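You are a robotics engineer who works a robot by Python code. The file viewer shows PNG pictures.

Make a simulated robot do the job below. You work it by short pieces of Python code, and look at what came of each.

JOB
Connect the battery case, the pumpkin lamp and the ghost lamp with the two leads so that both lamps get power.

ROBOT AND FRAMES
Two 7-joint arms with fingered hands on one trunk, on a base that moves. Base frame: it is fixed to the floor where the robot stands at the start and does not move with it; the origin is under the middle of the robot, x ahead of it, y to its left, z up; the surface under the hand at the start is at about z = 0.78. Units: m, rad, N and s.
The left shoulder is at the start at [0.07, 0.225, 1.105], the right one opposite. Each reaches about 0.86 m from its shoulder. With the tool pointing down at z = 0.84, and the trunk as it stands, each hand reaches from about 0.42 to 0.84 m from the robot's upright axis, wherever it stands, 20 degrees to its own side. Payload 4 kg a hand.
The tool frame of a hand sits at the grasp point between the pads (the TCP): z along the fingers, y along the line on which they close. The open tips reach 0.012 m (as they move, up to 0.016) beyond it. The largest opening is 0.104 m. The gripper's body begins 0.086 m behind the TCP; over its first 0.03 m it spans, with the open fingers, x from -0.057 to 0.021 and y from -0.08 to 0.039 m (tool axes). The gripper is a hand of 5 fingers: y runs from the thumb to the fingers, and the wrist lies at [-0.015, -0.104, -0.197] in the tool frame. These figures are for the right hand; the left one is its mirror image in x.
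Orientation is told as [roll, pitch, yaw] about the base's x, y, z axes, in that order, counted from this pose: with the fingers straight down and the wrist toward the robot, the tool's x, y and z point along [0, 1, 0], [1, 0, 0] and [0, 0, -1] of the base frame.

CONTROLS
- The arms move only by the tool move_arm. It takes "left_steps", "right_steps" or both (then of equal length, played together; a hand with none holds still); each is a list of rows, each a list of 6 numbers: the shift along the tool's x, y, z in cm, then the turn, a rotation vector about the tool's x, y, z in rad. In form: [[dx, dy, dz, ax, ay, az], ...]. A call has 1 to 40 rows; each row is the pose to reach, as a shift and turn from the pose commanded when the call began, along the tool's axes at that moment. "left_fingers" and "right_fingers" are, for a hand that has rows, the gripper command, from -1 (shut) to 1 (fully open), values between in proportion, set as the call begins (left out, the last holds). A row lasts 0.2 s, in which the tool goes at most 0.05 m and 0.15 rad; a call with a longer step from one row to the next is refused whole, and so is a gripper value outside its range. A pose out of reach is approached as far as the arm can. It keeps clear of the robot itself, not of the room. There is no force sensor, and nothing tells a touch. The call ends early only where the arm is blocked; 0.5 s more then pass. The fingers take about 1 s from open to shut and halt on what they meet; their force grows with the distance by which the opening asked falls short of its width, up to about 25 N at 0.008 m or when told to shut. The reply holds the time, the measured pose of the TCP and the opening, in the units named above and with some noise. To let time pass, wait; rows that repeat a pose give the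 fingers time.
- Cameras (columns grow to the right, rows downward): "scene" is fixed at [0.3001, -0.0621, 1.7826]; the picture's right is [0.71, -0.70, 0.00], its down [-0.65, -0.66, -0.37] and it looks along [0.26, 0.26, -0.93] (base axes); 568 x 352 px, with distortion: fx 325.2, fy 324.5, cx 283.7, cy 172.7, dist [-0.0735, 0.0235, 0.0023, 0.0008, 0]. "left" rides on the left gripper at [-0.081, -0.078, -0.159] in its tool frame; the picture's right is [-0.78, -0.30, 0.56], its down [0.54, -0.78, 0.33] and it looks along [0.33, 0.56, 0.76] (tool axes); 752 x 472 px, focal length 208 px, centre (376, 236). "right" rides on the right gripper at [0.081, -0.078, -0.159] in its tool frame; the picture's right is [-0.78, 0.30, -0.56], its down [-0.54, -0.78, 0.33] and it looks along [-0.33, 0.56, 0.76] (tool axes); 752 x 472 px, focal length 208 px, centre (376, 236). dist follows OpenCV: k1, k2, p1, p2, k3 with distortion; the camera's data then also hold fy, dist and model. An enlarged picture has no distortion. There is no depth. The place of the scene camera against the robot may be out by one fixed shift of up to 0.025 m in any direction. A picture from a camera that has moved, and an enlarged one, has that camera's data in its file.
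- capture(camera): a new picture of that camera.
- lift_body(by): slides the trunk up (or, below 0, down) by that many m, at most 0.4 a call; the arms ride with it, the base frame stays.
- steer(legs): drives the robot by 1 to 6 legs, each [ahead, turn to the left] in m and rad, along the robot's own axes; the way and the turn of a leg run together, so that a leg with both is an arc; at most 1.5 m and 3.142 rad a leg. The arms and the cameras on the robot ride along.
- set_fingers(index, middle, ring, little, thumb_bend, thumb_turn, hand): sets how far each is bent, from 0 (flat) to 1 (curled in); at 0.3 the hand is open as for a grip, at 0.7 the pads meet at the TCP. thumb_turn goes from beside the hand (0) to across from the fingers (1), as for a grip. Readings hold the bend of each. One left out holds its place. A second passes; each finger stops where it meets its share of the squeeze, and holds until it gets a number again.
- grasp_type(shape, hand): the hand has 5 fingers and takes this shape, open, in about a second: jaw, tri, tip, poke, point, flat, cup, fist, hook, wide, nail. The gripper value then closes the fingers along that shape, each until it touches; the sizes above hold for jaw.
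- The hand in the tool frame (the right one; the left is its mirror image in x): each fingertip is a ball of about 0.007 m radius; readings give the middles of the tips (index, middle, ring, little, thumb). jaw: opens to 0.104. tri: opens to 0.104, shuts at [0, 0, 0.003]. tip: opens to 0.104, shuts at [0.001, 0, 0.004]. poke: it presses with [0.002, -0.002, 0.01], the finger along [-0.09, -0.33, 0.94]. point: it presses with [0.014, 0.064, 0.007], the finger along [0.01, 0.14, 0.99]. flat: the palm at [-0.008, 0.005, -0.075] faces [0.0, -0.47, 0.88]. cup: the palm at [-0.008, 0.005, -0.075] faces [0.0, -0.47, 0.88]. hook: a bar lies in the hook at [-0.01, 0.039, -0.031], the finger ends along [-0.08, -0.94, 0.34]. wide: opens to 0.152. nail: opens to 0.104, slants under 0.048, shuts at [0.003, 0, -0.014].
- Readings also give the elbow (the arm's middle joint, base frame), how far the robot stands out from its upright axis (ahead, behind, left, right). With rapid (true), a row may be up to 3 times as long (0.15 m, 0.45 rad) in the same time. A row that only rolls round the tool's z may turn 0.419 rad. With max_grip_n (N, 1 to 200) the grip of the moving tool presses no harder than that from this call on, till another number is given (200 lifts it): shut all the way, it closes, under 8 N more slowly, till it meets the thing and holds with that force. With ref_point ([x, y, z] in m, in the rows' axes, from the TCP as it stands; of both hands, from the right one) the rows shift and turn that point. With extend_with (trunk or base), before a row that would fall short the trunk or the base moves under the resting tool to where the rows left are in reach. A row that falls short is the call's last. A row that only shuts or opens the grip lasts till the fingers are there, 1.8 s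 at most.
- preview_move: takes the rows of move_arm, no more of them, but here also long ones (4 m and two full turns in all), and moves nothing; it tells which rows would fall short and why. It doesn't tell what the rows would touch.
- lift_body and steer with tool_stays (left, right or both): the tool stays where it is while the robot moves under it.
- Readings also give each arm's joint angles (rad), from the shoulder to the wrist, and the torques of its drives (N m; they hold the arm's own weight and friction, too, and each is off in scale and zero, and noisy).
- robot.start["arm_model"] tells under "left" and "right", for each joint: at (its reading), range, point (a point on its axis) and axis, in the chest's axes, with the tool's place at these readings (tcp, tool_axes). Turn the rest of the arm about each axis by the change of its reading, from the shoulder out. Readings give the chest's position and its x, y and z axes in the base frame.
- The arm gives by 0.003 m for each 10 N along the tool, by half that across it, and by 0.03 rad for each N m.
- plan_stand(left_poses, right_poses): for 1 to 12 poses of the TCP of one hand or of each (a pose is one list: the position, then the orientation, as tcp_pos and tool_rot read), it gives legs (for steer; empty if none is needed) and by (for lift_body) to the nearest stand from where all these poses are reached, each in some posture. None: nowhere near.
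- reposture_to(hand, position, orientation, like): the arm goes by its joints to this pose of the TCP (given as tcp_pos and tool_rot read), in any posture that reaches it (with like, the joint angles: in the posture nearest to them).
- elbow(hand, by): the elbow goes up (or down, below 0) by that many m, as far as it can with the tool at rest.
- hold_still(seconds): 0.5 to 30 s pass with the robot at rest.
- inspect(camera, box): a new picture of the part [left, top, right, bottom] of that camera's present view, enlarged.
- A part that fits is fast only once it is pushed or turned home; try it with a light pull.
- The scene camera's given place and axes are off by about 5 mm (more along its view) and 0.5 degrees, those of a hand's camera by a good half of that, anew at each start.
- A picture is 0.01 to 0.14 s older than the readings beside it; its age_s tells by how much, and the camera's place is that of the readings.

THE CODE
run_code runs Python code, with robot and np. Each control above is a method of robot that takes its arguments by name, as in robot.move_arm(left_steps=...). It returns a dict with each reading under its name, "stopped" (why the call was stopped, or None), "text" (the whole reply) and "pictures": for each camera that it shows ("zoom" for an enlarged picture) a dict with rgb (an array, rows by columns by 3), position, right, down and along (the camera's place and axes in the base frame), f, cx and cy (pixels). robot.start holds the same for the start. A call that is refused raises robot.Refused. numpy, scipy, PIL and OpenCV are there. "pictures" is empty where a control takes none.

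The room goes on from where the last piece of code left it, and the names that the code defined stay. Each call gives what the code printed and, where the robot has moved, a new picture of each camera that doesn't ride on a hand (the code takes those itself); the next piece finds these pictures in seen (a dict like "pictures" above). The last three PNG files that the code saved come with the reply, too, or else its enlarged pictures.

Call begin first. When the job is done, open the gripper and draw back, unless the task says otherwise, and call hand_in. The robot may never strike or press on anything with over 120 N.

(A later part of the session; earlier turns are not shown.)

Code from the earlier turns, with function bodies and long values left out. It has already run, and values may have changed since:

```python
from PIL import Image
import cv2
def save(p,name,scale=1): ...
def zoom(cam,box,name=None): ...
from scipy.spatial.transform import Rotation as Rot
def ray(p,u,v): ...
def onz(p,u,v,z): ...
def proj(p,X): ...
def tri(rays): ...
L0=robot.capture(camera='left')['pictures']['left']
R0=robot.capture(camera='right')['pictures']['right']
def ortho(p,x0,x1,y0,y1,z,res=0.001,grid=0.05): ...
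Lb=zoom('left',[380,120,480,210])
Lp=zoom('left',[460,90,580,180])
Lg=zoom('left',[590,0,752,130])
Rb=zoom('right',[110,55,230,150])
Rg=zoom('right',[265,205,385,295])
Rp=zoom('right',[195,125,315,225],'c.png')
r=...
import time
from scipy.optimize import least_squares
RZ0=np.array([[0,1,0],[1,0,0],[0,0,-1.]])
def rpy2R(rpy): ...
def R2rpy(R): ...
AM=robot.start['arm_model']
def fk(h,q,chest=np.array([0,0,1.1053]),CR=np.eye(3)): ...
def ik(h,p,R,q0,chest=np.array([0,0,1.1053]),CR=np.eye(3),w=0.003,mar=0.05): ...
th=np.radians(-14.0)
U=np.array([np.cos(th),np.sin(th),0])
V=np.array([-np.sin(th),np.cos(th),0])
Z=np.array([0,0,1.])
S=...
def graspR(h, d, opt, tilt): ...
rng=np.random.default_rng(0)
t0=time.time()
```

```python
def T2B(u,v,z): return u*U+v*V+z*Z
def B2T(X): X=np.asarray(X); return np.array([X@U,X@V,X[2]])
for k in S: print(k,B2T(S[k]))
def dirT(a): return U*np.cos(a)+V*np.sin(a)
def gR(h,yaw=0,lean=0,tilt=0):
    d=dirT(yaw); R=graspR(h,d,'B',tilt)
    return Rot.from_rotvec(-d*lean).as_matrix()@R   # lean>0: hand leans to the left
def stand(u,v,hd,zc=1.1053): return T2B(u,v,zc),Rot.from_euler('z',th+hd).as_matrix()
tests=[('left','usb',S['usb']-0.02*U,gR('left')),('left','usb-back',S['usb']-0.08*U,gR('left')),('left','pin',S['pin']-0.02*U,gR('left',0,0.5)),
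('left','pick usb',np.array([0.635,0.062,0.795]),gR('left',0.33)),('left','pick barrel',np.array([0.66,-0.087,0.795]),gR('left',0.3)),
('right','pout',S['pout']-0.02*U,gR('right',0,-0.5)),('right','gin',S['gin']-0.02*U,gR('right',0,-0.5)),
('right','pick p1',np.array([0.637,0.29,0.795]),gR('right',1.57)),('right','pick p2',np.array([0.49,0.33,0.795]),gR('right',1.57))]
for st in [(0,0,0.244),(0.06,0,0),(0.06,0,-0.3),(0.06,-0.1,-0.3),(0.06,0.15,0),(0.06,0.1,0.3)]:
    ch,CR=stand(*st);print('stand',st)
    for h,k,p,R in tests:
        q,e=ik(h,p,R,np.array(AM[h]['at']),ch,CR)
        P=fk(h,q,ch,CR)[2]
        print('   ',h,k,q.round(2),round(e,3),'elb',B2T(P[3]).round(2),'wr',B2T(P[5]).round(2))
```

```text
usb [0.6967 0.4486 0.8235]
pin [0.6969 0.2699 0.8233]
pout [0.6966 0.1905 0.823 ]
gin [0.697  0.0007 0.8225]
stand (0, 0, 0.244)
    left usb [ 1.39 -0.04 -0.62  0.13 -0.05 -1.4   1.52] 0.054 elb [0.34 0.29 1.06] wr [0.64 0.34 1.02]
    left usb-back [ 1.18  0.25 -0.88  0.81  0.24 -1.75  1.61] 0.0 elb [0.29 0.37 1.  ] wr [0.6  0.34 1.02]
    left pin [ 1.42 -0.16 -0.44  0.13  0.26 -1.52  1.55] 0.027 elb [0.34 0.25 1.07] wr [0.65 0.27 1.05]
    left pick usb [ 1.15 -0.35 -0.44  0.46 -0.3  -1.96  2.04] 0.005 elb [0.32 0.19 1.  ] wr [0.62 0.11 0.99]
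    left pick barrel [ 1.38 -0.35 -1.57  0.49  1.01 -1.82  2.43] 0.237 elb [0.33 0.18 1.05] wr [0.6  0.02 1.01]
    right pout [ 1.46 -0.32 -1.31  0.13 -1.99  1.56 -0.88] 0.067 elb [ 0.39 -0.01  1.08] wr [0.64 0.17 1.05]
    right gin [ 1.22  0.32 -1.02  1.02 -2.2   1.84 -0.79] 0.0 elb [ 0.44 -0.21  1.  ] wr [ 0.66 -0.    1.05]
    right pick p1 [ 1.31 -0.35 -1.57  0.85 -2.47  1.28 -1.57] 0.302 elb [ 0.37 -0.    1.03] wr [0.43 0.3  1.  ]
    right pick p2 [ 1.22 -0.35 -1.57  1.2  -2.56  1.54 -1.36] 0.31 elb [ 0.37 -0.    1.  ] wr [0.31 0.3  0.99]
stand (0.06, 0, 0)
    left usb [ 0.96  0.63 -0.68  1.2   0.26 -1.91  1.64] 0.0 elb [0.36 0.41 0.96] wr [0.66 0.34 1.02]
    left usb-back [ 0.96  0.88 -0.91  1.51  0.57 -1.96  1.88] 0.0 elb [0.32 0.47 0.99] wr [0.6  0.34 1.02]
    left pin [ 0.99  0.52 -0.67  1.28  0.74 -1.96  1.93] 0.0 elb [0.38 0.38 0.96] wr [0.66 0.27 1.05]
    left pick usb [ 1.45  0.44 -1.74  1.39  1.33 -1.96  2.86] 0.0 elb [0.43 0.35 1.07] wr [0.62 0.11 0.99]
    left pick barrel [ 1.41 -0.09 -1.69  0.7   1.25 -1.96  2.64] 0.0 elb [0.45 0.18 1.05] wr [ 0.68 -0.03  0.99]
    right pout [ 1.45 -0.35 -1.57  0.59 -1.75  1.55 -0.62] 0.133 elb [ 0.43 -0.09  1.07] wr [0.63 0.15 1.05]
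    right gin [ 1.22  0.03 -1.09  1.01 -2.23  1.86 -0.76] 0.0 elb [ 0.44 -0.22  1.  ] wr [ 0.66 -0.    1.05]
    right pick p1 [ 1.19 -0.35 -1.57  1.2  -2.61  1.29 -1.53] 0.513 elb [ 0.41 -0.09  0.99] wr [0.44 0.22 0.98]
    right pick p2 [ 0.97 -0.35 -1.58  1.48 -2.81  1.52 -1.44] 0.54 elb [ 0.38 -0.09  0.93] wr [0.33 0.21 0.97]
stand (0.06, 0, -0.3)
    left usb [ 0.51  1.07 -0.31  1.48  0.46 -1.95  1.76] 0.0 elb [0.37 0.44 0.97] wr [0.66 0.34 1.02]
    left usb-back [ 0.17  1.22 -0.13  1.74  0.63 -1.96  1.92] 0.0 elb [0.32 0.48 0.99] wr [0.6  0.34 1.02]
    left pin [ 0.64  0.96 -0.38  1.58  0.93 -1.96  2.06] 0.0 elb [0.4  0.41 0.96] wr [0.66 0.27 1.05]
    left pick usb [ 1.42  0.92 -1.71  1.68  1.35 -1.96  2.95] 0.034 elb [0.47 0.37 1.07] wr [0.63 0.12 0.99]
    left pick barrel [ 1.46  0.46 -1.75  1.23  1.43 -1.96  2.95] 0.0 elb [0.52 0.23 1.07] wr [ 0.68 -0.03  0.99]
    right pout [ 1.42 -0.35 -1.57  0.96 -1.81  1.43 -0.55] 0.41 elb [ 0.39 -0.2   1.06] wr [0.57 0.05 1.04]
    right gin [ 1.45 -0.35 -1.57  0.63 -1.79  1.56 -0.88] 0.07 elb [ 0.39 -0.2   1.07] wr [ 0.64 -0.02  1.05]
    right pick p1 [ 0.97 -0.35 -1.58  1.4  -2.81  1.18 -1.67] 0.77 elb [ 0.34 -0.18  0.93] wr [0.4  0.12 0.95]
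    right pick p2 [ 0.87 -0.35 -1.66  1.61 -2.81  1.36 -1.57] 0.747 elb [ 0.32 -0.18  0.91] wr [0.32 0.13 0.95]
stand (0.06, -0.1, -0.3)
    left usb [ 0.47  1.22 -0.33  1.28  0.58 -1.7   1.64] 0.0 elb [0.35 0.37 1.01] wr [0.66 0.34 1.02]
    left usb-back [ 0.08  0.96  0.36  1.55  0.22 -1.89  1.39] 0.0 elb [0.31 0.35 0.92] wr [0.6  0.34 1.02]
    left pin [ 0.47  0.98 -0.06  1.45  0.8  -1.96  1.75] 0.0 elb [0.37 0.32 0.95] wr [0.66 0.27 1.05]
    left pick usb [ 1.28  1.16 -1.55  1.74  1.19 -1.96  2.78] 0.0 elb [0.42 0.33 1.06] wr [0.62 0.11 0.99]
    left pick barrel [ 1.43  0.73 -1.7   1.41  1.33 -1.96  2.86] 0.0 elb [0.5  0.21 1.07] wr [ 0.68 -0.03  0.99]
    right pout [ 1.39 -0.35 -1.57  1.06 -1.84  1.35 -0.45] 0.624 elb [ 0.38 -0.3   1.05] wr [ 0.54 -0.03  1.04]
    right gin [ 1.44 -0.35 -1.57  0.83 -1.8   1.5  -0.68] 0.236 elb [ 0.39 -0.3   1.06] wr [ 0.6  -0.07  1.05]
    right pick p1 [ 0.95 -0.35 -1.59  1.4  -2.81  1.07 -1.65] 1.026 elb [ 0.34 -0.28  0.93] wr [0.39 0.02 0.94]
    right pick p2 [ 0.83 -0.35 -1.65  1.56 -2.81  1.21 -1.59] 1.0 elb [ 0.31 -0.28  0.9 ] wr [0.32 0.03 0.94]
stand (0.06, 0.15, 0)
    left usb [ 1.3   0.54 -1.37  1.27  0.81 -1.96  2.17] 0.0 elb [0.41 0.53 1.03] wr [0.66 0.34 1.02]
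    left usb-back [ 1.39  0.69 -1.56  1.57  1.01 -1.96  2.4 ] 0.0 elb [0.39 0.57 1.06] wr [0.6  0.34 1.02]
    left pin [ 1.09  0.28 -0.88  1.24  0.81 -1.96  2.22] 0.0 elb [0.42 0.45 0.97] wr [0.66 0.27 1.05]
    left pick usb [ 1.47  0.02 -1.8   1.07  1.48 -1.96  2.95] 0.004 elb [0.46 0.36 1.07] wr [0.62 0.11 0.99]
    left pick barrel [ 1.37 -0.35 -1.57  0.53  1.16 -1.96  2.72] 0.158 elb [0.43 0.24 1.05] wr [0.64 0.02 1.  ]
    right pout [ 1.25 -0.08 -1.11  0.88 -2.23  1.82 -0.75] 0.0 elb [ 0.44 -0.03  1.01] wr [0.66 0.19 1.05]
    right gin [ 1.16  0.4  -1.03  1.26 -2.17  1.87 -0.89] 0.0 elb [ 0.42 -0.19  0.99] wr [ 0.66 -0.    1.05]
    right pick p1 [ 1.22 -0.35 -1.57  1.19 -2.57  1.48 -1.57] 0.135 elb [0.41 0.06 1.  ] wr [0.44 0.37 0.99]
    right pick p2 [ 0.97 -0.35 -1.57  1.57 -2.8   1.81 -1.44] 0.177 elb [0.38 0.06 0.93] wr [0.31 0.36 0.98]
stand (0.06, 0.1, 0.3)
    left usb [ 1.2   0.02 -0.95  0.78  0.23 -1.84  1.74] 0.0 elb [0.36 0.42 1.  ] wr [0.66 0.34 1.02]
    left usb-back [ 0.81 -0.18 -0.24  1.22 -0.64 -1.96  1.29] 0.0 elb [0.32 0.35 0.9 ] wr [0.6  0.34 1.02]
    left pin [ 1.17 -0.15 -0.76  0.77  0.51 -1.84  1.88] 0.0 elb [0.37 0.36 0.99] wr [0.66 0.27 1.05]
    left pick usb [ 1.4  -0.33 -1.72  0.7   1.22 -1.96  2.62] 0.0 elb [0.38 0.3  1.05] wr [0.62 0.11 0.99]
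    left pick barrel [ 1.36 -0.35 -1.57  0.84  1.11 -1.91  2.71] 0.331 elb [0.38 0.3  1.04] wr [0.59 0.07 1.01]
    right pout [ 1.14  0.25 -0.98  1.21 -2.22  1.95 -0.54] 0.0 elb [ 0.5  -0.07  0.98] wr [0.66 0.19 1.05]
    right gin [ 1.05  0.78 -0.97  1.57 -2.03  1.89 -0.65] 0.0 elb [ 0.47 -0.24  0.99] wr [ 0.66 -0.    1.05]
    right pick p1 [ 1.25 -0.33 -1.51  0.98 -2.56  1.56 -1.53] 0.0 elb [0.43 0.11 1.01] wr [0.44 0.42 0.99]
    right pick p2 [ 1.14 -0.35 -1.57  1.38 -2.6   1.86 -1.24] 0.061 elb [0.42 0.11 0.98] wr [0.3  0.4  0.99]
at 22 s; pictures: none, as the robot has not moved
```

```python
def ikm(h,p,R,q0,ch,CR):
    # IK that keeps away from limits
    rg=np.array(AM[h]['range']);mid=rg.mean(1);half=(rg[:,1]-rg[:,0])/2
    def f(q):
        pp,RR,_=fk(h,q,ch,CR)
        m=np.minimum(q-rg[:,0],rg[:,1]-q)
        return np.r_[(pp-p)*10,3*Rot.from_matrix(RR@R.T).as_rotvec(),0.1*np.maximum(0,0.5-m),0.002*(q-q0)]
    s=least_squares(f,np.clip(q0,rg[:,0]+.02,rg[:,1]-.02),bounds=(rg[:,0]+.01,rg[:,1]-.01),max_nfev=60)
    q=s.x
    return q,np.linalg.norm(s.fun[:6]),np.minimum(q-rg[:,0],rg[:,1]-q).min()
for st,hs in [((0.07,0,0),'left'),((0.07,0,-0.25),'left'),((0.07,-0.08,0),'left'),((0.07,0.15,0.3),'right'),((0.07,0.2,0.3),'right'),((0.07,0.1,0.55),'right')]:
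  for zc in [1.105,1.2,1.3]:
    ch,CR=stand(*st,zc);out=[]
    for h,k,p,R in tests:
        if h!=hs: continue
        q,e,m=ikm(h,p,R,np.array(AM[h]['at']),ch,CR)
        out.append('%s e%.2f m%.2f'%(k,e,m))
    print(st,zc,' | '.join(out))
```

```text
(0.07, 0, 0) 1.105 usb e0.00 m0.45 | usb-back e0.00 m0.43 | pin e0.00 m0.50 | pick usb e0.00 m0.09 | pick barrel e0.28 m0.01
(0.07, 0, 0) 1.2 usb e0.00 m0.44 | usb-back e0.00 m0.50 | pin e0.00 m0.50 | pick usb e0.00 m0.09 | pick barrel e0.00 m0.22
(0.07, 0, 0) 1.3 usb e0.00 m0.54 | usb-back e0.00 m0.45 | pin e0.00 m0.50 | pick usb e0.00 m0.13 | pick barrel e0.23 m0.04
(0.07, 0, -0.25) 1.105 usb e0.00 m0.37 | usb-back e0.00 m0.35 | pin e0.00 m0.50 | pick usb e0.04 m0.01 | pick barrel e0.00 m0.07
(0.07, 0, -0.25) 1.2 usb e0.00 m0.47 | usb-back e0.00 m0.46 | pin e0.00 m0.50 | pick usb e0.00 m0.01 | pick barrel e0.00 m0.08
(0.07, 0, -0.25) 1.3 usb e0.00 m0.50 | usb-back e0.00 m0.50 | pin e0.00 m0.50 | pick usb e0.00 m0.16 | pick barrel e0.00 m0.28
(0.07, -0.08, 0) 1.105 usb e0.00 m0.50 | usb-back e0.00 m0.38 | pin e0.00 m0.50 | pick usb e0.00 m0.20 | pick barrel e0.00 m0.28
(0.07, -0.08, 0) 1.2 usb e0.00 m0.48 | usb-back e0.00 m0.49 | pin e0.00 m0.50 | pick usb e0.00 m0.19 | pick barrel e0.00 m0.01
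(0.07, -0.08, 0) 1.3 usb e0.00 m0.55 | usb-back e0.00 m0.55 | pin e0.00 m0.52 | pick usb e0.00 m0.24 | pick barrel e0.03 m0.20
(0.07, 0.15, 0.3) 1.105 pout e0.00 m0.50 | gin e0.00 m0.50 | pick p1 e0.00 m0.24 | pick p2 e0.00 m0.04
(0.07, 0.15, 0.3) 1.2 pout e0.00 m0.50 | gin e0.00 m0.50 | pick p1 e0.00 m0.19 | pick p2 e0.00 m0.05
(0.07, 0.15, 0.3) 1.3 pout e0.00 m0.50 | gin e0.00 m0.59 | pick p1 e0.00 m0.07 | pick p2 e0.00 m0.01
(0.07, 0.2, 0.3) 1.105 pout e0.00 m0.50 | gin e0.00 m0.50 | pick p1 e0.00 m0.38 | pick p2 e0.00 m0.13
(0.07, 0.2, 0.3) 1.2 pout e0.00 m0.50 | gin e0.00 m0.50 | pick p1 e0.00 m0.34 | pick p2 e0.00 m0.16
(0.07, 0.2, 0.3) 1.3 pout e0.00 m0.51 | gin e0.00 m0.66 | pick p1 e0.00 m0.24 | pick p2 e0.00 m0.13
(0.07, 0.1, 0.55) 1.105 pout e0.00 m0.50 | gin e0.00 m0.50 | pick p1 e0.00 m0.41 | pick p2 e0.00 m0.16
(0.07, 0.1, 0.55) 1.2 pout e0.00 m0.50 | gin e0.00 m0.55 | pick p1 e0.00 m0.37 | pick p2 e0.00 m0.17
(0.07, 0.1, 0.55) 1.3 pout e0.00 m0.50 | gin e0.00 m0.71 | pick p1 e0.00 m0.25 | pick p2 e0.00 m0.11
at 22 s; pictures: none, as the robot has not moved
```

```python
ST={}
def upd(r):
    ST.update({k:v for k,v in r.items() if k not in('pictures',)}); 
    if r.get('stopped'): print('STOPPED:',r['stopped'])
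    return r
upd(robot.hold_still(seconds=0.5))
def pose(h): return np.array(ST[h+'_tcp_pos']),rpy2R(ST[h+'_tool_rot'])
def qof(h): return np.array(ST[h+'_joint angles'])
def chest(): return np.array(ST['chest position']),np.array(ST['chest axes']).T
def rows_to(h,way,step=0.025,astep=0.1):
    p0,R0=pose(h);rows=[];pa,Ra=p0,R0
    for p,R in way:
        if R is None: R=Ra
        if p is None: p=pa
        rv=Rot.from_matrix(Ra.T@R).as_rotvec()
        n=max(1,int(np.ceil(max(np.linalg.norm(p-pa)/step,np.linalg.norm(rv)/astep))))
        for i in range(1,n+1):
            s=i/n;pi=pa+(p-pa)*s;Ri=Ra@Rot.from_rotvec(rv*s).as_matrix()
            rows.append((pi,Ri))
        pa,Ra=p,R
    return rows
def rel(h,rows):
    p0,R0=pose(h)
    return [[float(x) for x in np.r_[R0.T@(p-p0)*100,Rot.from_matrix(R0.T@R).as_rotvec()]] for p,R in rows]
def show(h):
    p,R=pose(h);print(h,'T',B2T(p),'rpy',ST[h+'_tool_rot'],'q',qof(h).round(2),'elbT',B2T(ST[h+'_elbow']).round(3),'gap',ST[h+'_finger_gap'],'chest z',ST['chest position'][2])
def go(h,way,step=0.025,astep=0.1,quiet=False,**kw):
    rows=rows_to(h,way,step,astep)
    while rows:
        part,rows=rows[:40],rows[40:]
        r=upd(robot.move_arm(**{h+'_steps':rel(h,part)},**kw))
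        p,R=pose(h);e=p-part[-1][0];ea=Rot.from_matrix(R@part[-1][1].T).as_rotvec()
        if r.get('stopped') or np.linalg.norm(e)>0.004 or np.linalg.norm(ea)>0.03:
            print('!! short',B2T(e),ea,[l for l in r['text'].split('\n') if 'short' in l or 'row' in l]);show(h);return False
    if not quiet: print('err mm',B2T(e)*1000,'rad',B2T(ea));show(h)
    return True
def prev(h,way,step=0.04,astep=0.14):
    rows=rows_to(h,way,step,astep)
    r=robot.preview_move(**{h+'_steps':rel(h,rows[:40])});print(len(rows),r['text'])
    return r
def cap(c,name=None,scale=1.5):
    p=robot.capture(camera=c)['pictures'][c]
    if name: save(p,name,scale)
    return p
def YR(yaw,pitch=0,roll=0): return Rot.from_euler('z',th+yaw).as_matrix()@Rot.from_euler('xyz',[roll,pitch,0]).as_matrix()@RZ0
show('left');show('right')
w=[(T2B(0.52,0.33,0.98),YR(0,-0.35))]
prev('left',w)
go('left',w)
cap('left','left.png');cap('right','right.png')
```

```text
left T [0.4161 0.4404 1.0692] rpy [0.001, 0.002, 0.0] q [ 1.11  0.91 -0.36  1.96  1.08 -1.95  0.56] elbT [0.14  0.531 1.028] gap 0.1037 chest z 1.1053
right T [ 0.6002 -0.0122  1.1343] rpy [0.001, 0.002, 0.0] q [ 1.69  0.58 -1.01  1.64 -2.    1.83 -2.26] elbT [ 0.437 -0.295  1.152] gap 0.0001 chest z 1.1053
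5 every row is in reach
left fingertips at the last pose, as now bent (base frame): [[0.638, 0.175, 0.998], [0.643, 0.191, 0.998], [0.647, 0.208, 1.002], [0.641, 0.224, 1.019], [0.532, 0.207, 0.959]]
err mm [1.0785 0.2708 0.8   ] rad [-0.0028 -0.003   0.0043]
left T [0.5211 0.3303 0.9808] rpy [-0.003, -0.353, -0.239] q [ 0.88  0.81 -0.61  2.08  0.72 -1.33  0.62] elbT [0.147 0.506 0.968] gap 0.1037 chest z 1.1036
at 26 s; pictures: scene, left.png, right.png
```

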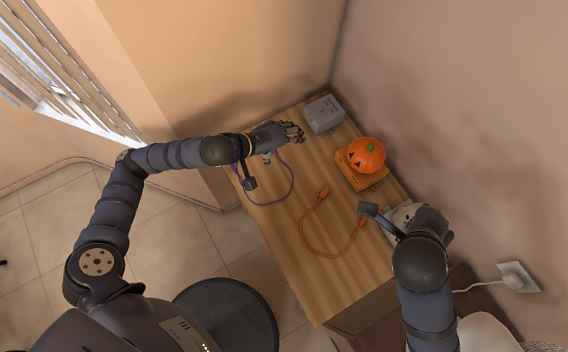

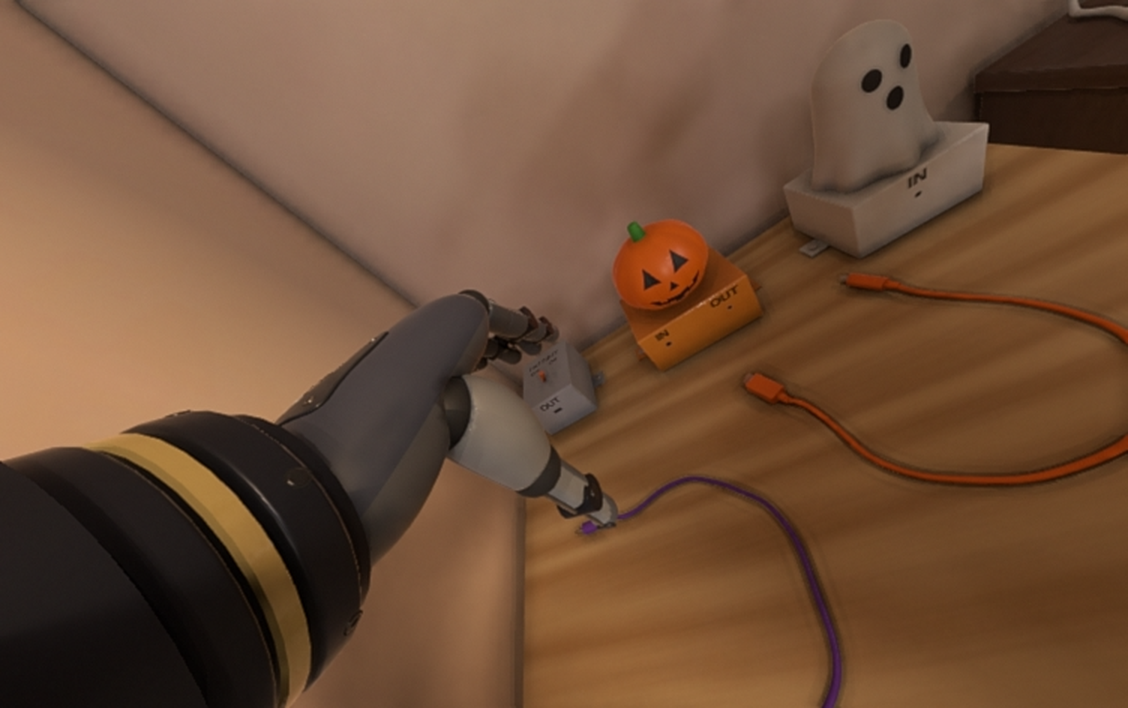

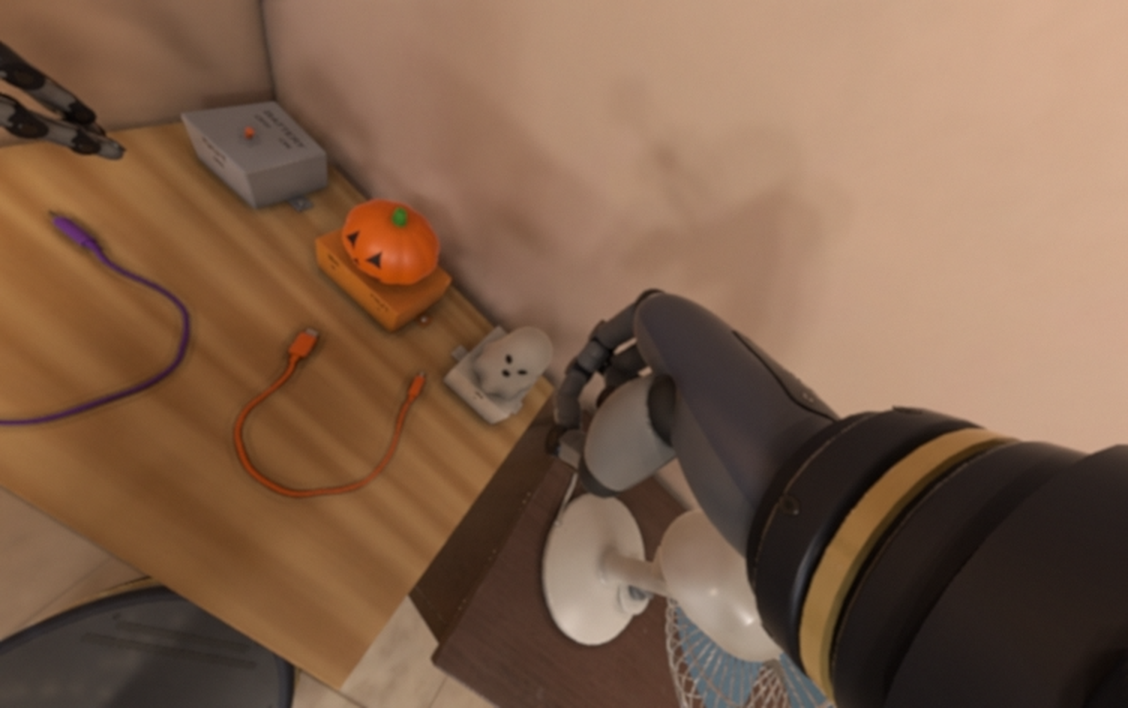

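```python
from scipy import ndimage as ndi
CAL={'left':np.zeros(6),'right':np.zeros(6),'scene':np.zeros(6)}
def fix(p,c,cal=None):
    cal=CAL[c] if cal is None else cal
    M=np.stack([p['right'],p['down'],p['along']],1)
    Uu,_,Vt=np.linalg.svd(M);M=Uu@Vt
    M2=M@Rot.from_rotvec(cal[3:6]).as_matrix()
    q=dict(p);q.update(position=np.array(p['position'])+M@cal[:3],right=M2[:,0],down=M2[:,1],along=M2[:,2]);return q
def look(c,X,zf=6,name=None,base=None):
    p=base or robot.capture(camera=c)['pictures'][c]
    H,W=p['rgb'].shape[:2];pf=fix(p,c)
    if (np.array(X)-pf['position'])@pf['along']<0.01: return None
    uv=proj(pf,X)
    if not(3<uv[0]<W-3 and 3<uv[1]<H-3): return None
    w,hh=W/zf,H/zf
    l=int(np.clip(uv[0]-w/2,0,W-w));t=int(np.clip(uv[1]-hh/2,0,H-hh))
    z=robot.inspect(camera=c,box=[l,t,int(l+w),int(t+hh)])['pictures']['zoom'];z['cam']=c
    if name: save(z,name)
    return z
def blob(z,X,size):
    # dark blob nearest to the projection of X; size: its rough diameter in m
    pf=fix(z,z['cam']);uv=proj(pf,X);dep=(X-pf['position'])@pf['along'];s=z['f']/dep
    g=np.asarray(z['rgb']).astype(float).max(2);g=ndi.gaussian_filter(g,0.7)
    r=int(s*(size*0.7+0.007));H,W=g.shape
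    x0,x1,y0,y1=max(0,int(uv[0])-r),min(W,int(uv[0])+r),max(0,int(uv[1])-r),min(H,int(uv[1])+r)
    sub=g[y0:y1,x0:x1]
    if sub.size<50: return None
    bg=np.median(sub);mn=np.percentile(sub,0.3)
    if mn>0.72*bg: return None
    thr=(bg+mn)/2;lab,n=ndi.label(sub<thr);best=None
    for i in range(1,n+1):
        m=lab==i;A=m.sum()
        if A<0.06*(size*s)**2 or A>2.5*(size*s)**2: continue
        if m[0].any() or m[-1].any() or m[:,0].any() or m[:,-1].any(): continue
        md=ndi.binary_dilation(m,iterations=1);w=np.clip((bg-sub)/(bg-mn)*1.6-0.3,0,1)*md
        cy,cx=ndi.center_of_mass(w);c=np.array([cx+x0,cy+y0]);d=np.linalg.norm(c-uv)/s
        if best is None or d<best[0]: best=(d,c,A/s**2)
    return best
F={'usb':(S['usb'],0.009),'pin':(S['pin'],0.006),'pout':(S['pout'],0.004),'gin':(S['gin'],0.004)}
OBS=[]
def collect(c,keys=None,name=None):
    base=robot.capture(camera=c)['pictures'][c];tiles=[]
    for k,(X,sz) in F.items():
        if keys and k not in keys: continue
        z=look(c,X,6,base=base)
        if z is None: continue
        b=blob(z,X,sz)
        uv=b[1] if b else proj(fix(z,c),X)
        im=np.asarray(z['rgb']).astype(np.uint8).copy()
        t=cv2.getRectSubPix(im,(90,90),(float(uv[0]),float(uv[1])));t=cv2.resize(t,(135,135))
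        if b and b[0]<0.006:
            OBS.append(dict(c=c,k=k,uv=uv,p={kk:vv for kk,vv in z.items() if kk!='rgb'},n=len(VIEWS)));cv2.circle(t,(67,67),2,(0,255,0),-1)
        cv2.putText(t,'%s %d'%(k,len(VIEWS)),(2,12),0,0.4,(255,255,255),1);tiles.append(t)
    while len(tiles)<len(F): tiles.append(np.zeros((135,135,3),np.uint8))
    VIEWS.append(np.concatenate(tiles,0))
VIEWS=[]
collect('left');collect('right')
for p,R in [(T2B(0.55,0.30,0.88),YR(0,-0.6)),(T2B(0.58,0.22,0.87),YR(-0.4,-0.9)),(T2B(0.56,0.36,0.88),YR(0.4,-0.8)),(T2B(0.58,0.34,0.9),YR(0.5,-0.5,0.3))]:
    if not go('left',[(p,R)]): break
    collect('left')
Image.fromarray(np.concatenate(VIEWS,1)).save('a.png');cap('left','left.png');cap('right','right.png')
```

```text
err mm [ 0.2362 -0.2829  0.2   ] rad [ 0.0025  0.002  -0.002 ]
left T [0.5502 0.2997 0.8802] rpy [0.003, -0.598, -0.248] q [ 0.52  0.72 -0.65  2.05  0.18 -0.91  0.75] elbT [0.104 0.472 0.89 ] gap 0.1037 chest z 1.1036
err mm [-2.189  0.536  0.8  ] rad [ 0.0009 -0.0058 -0.0037]
left T [0.5778 0.2205 0.8708] rpy [0.005, -0.905, -0.652] q [ 0.52  0.68 -0.78  1.82  0.21 -0.2   0.62] elbT [0.107 0.46  0.878] gap 0.1037 chest z 1.1036
err mm [ 0.4117 -1.0622 -1.3   ] rad [-0.0083  0.0051  0.0046]
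left T [0.5604 0.3589 0.8787] rpy [-0.008, -0.792, 0.166] q [ 0.25  0.29 -0.33  1.98 -0.44 -0.9   0.72] elbT [0.087 0.348 0.803] gap 0.1037 chest z 1.1041
err mm [ 0.0449 -0.2834  0.3   ] rad [ 0.0105 -0.0046  0.0002]
left T [0.58   0.3397 0.9003] rpy [0.308, -0.509, 0.252] q [ 0.65  0.2  -0.6   1.78 -0.5  -1.57  0.63] elbT [0.205 0.339 0.854] gap 0.1037 chest z 1.1053
at 39 s; pictures: scene, a.png, left.png, right.png
```

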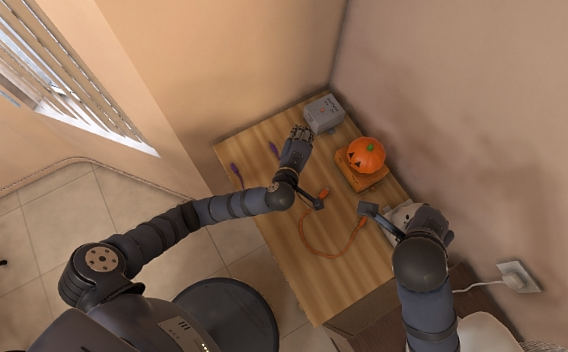

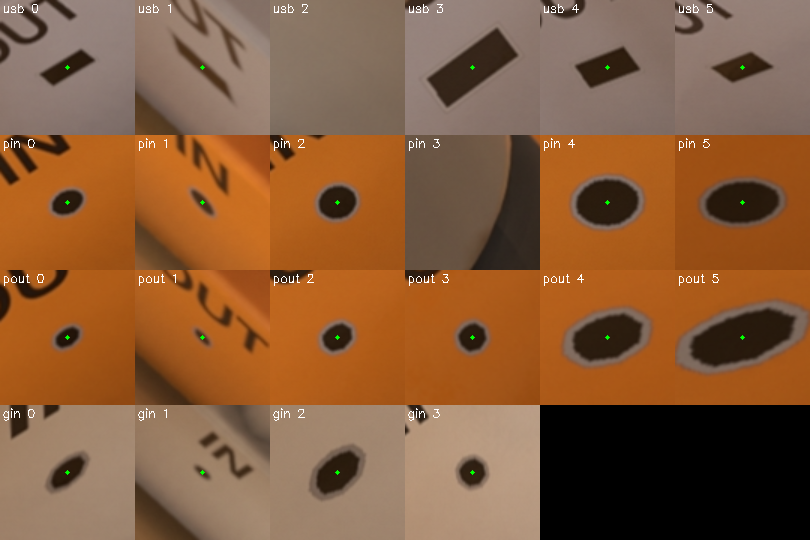

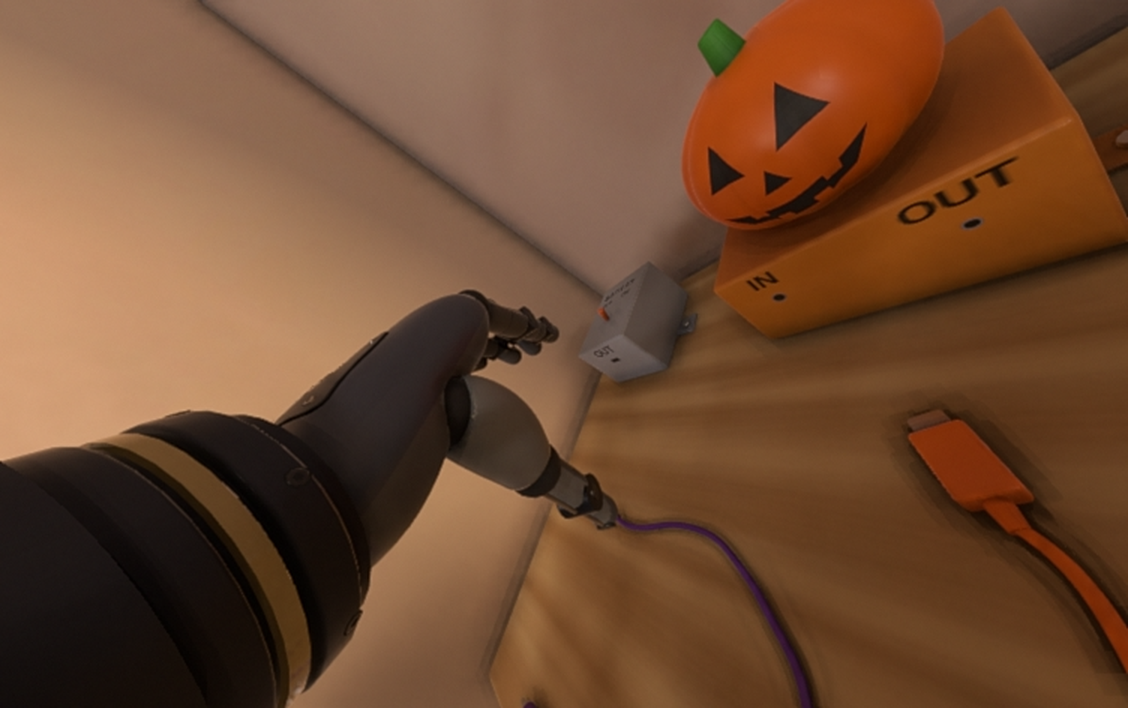

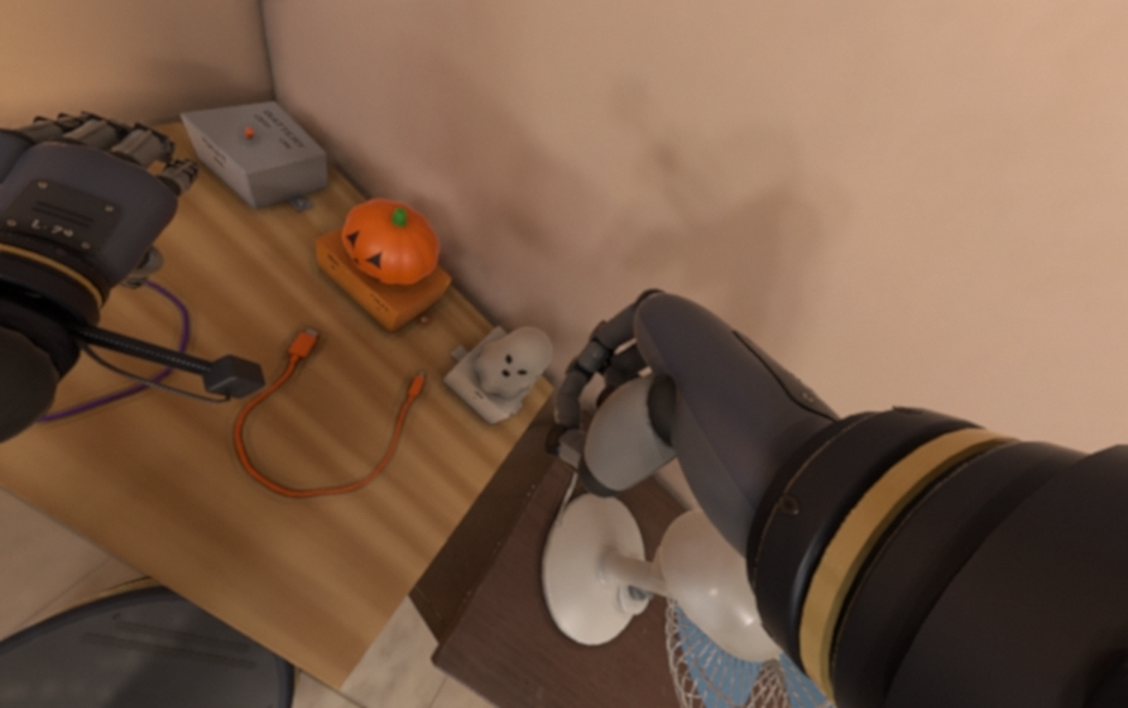

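```python
z1=look('left',np.array([0.645,0.063,0.79]),3.5,'a.png')
z2=look('left',S['usb'],6,'b.png')
for p,R in [(T2B(0.58,0.34,0.93),YR(0.9,-0.2,0.0)),(T2B(0.56,0.30,1.0),YR(0.0,0,0.0)),(T2B(0.55,0.25,0.93),YR(-0.6,-0.3,0.0)),(T2B(0.50,0.38,1.05),YR(0.1,-0.3,0.0))]:
    if not go('left',[(p,R)]): break
    collect('left')
Image.fromarray(np.concatenate(VIEWS[6:],1)).save('c.png')
```

```text
err mm [ 0.2387 -0.6473 -0.1   ] rad [-0.0044  0.0073 -0.0021]
left T [0.5802 0.3394 0.9299] rpy [0.003, -0.192, 0.653] q [ 0.83  0.06 -0.4   1.63 -0.36 -1.88  0.77] elbT [0.262 0.308 0.893] gap 0.1037 chest z 1.105
err mm [0.8837 0.0014 0.9   ] rad [-0.002  -0.004  -0.0037]
left T [0.5609 0.3    1.0009] rpy [-0.002, -0.004, -0.248] q [ 1.02  0.25 -0.34  1.67  0.52 -1.89  0.24] elbT [0.269 0.378 0.954] gap 0.1037 chest z 1.1057
err mm [-0.4503 -0.4389 -1.1   ] rad [0.0001 0.0036 0.0048]
left T [0.5495 0.2496 0.9289] rpy [-0.002, -0.297, -0.839] q [ 0.7   0.3  -0.22  1.79  0.9  -1.49 -0.3 ] elbT [0.202 0.378 0.875] gap 0.1037 chest z 1.1057
err mm [ 0.2282  0.8284 -0.8   ] rad [-0.0031  0.0017 -0.0005]
left T [0.5002 0.3808 1.0492] rpy [-0.003, -0.298, -0.144] q [ 0.87  0.45 -0.11  2.02  0.58 -1.83  0.25] elbT [0.214 0.432 0.93 ] gap 0.1037 chest z 1.1057
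at 53 s; pictures: scene, a.png, b.png, c.png
```

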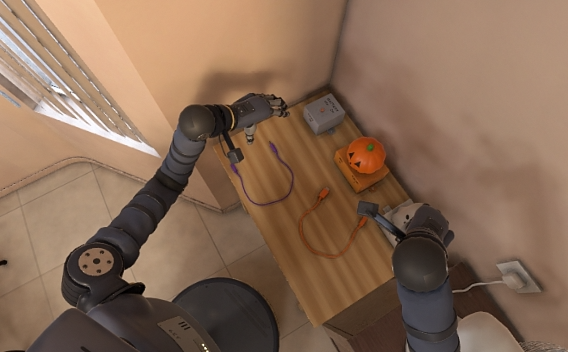

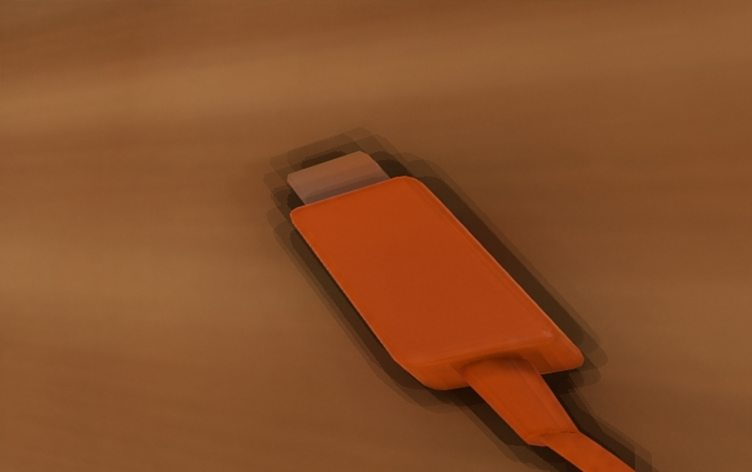

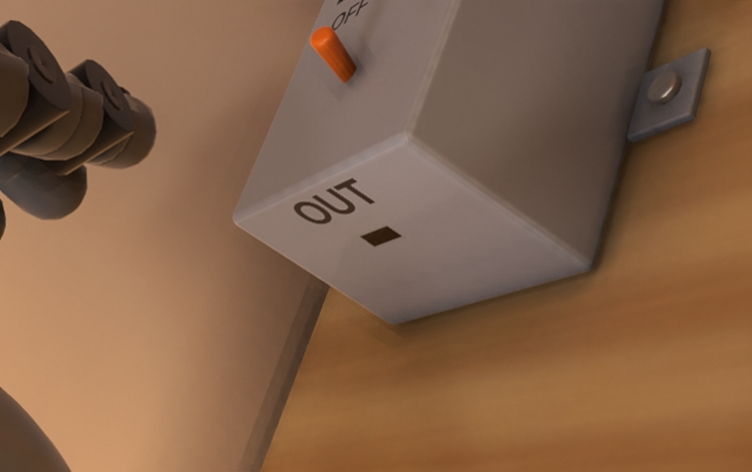

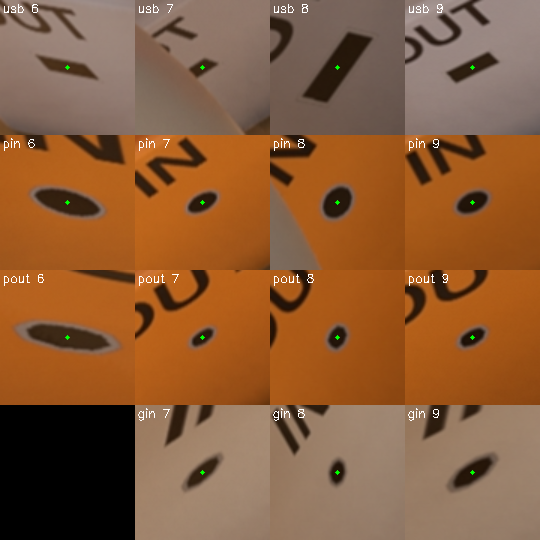

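```python
OBS=[o for o in OBS if not(o['n']==7 and o['k']=='usb')]
upd(robot.grasp_type(shape='tri',hand='right'))
R1=cap('right','a.png')
go('right',[(T2B(0.52,0.0,1.12),YR(-0.5,-0.1))])
collect('right')
R2=cap('right','b.png')
s=zoom('scene',[380,200,568,352],'c.png')
```

```text
err mm [-0.4399  0.3019  0.7   ] rad [-0.0012 -0.0084 -0.0033]
right T [0.5196 0.0003 1.1207] rpy [0.003, -0.108, -0.748] q [ 2.15  0.45 -1.62  1.82 -1.71  1.99 -1.2 ] elbT [ 0.402 -0.262  1.272] gap 0.1031 chest z 1.1052
at 58 s; pictures: scene, a.png, b.png, c.png
```

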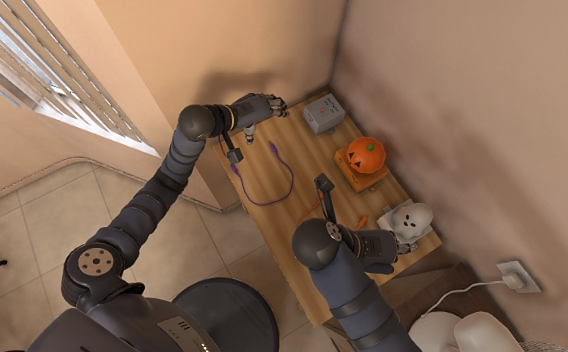

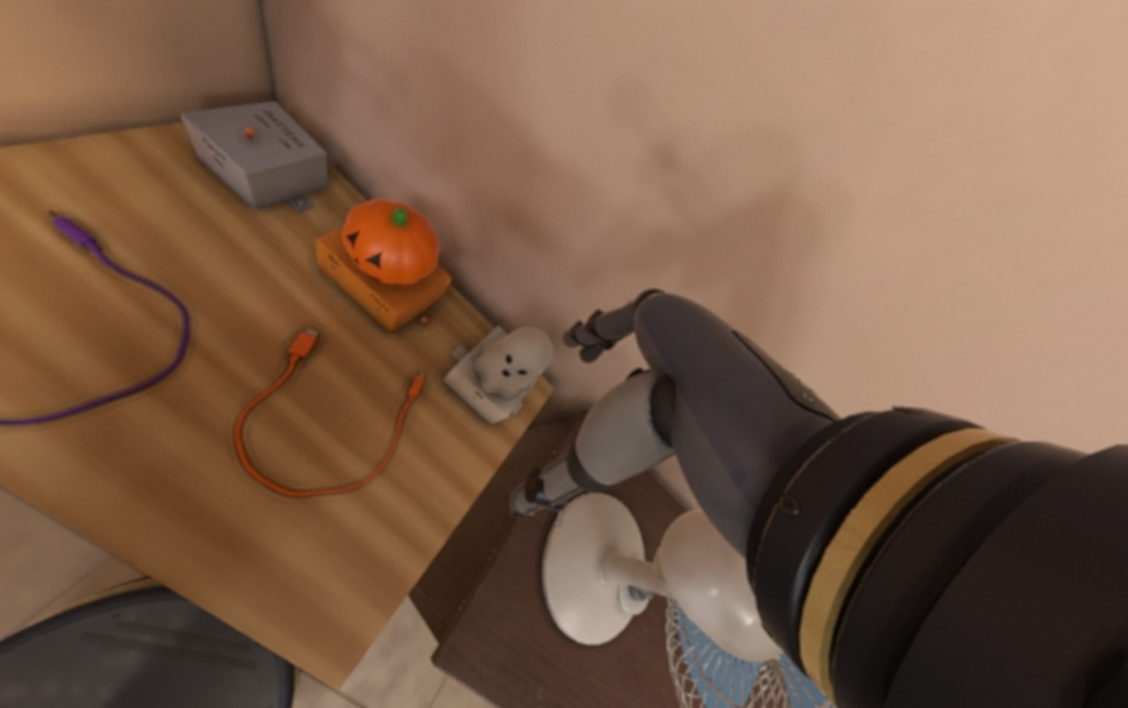

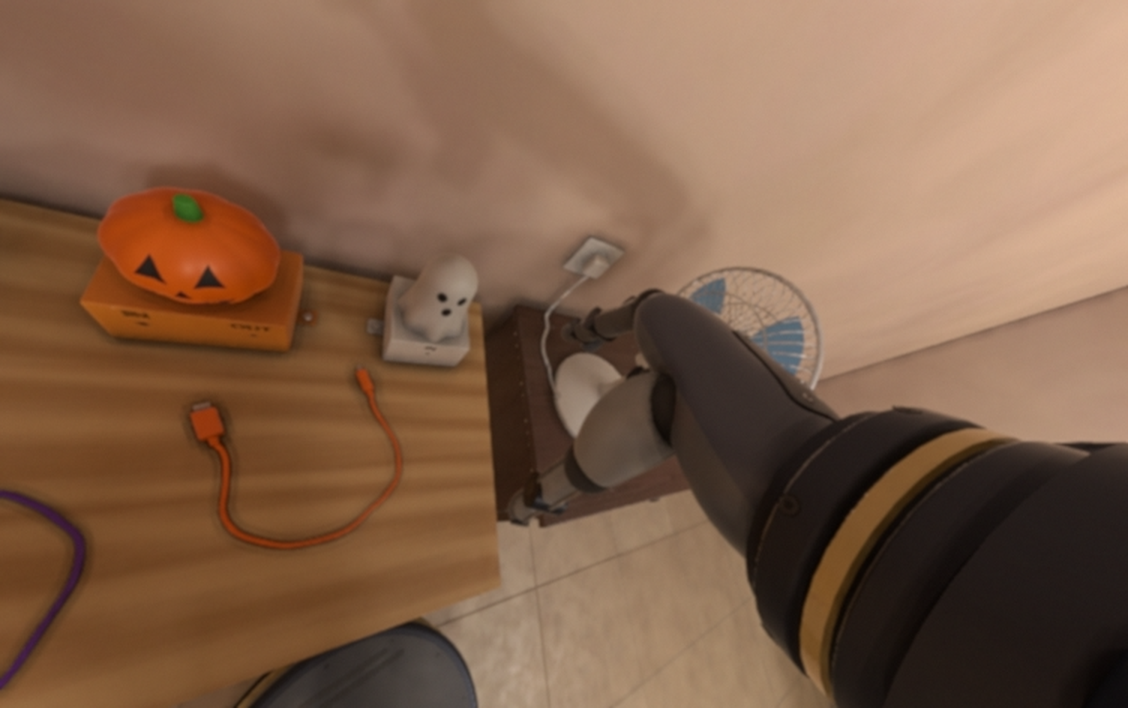

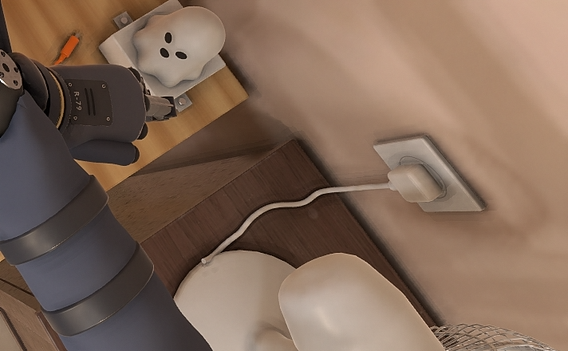

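```python
X,e=tri([ray(R1,432/1.5,658/1.5),ray(R2,541/1.5,516/1.5)]);print('cab corner',B2T(X),e)
zc=X[2]
print('fan base',B2T(onz(R1,592/1.5,568/1.5,zc+0.02)))
o,d=ray(R2,745/1.5,345/1.5)
for t in [0.5,0.6,0.7,0.8]: print(B2T(o+d*t))
for p,R in [(T2B(0.55,0.02,0.98),YR(0,-0.4)),(T2B(0.56,0.05,0.88),YR(0,-0.7)),(T2B(0.57,0.12,0.88),YR(0.4,-0.8)),(T2B(0.57,-0.02,0.89),YR(-0.4,-0.7)),(T2B(0.57,0.0,0.93),YR(-0.8,-0.3)),(T2B(0.56,0.15,0.93),YR(0.6,-0.3))]:
    if not go('right',[(p,R)]): break
    collect('right')
Image.fromarray(np.concatenate(VIEWS[10:],1)).save('c.png');cap('right','right.png');cap('left','left.png')
```

```text
cab corner [ 0.446  -0.1452  0.8579] [0.004474965042811542, 0.004474965042811524]
fan base [ 0.6084 -0.2786  0.8779]
[ 0.6164 -0.3407  1.1205]
[ 0.6445 -0.4319  1.0905]
[ 0.6726 -0.523   1.0605]
[ 0.7007 -0.6142  1.0306]
err mm [-0.523  -0.3869 -0.6   ] rad [-0.0019  0.008   0.0066]
right T [0.5495 0.0196 0.9794] rpy [-0.002, -0.392, -0.237] q [ 2.03  0.53 -2.    2.2  -2.35  1.55 -1.15] elbT [ 0.42  -0.287  1.228] gap 0.1031 chest z 1.1066
err mm [-0.5347  1.476   0.3   ] rad [-0.     -0.004  -0.0067]
right T [0.5595 0.0515 0.8803] rpy [0.0, -0.704, -0.251] q [ 1.76  0.25 -2.26  2.08 -2.82  1.81 -0.81] elbT [ 0.452 -0.189  1.151] gap 0.1031 chest z 1.1053
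!! short [-0.0041 -0.0246  0.002 ] [ 0.0036  0.0364 -0.1513] ['right hand out of reach, approached as far as the arm can: row 4 (row 4: joint 3, 5 at its end (1 is at the shoulder); short by 0.011 m and 0.07 rad)']
right T [0.5659 0.0954 0.882 ] rpy [0.009, -0.764, -0.002] q [ 1.97  0.01 -2.56  2.05 -2.86  1.56 -0.51] elbT [ 0.424 -0.119  1.217] gap 0.1031 chest z 1.1043
at 62 s; pictures: scene, c.png, right.png, left.png
```

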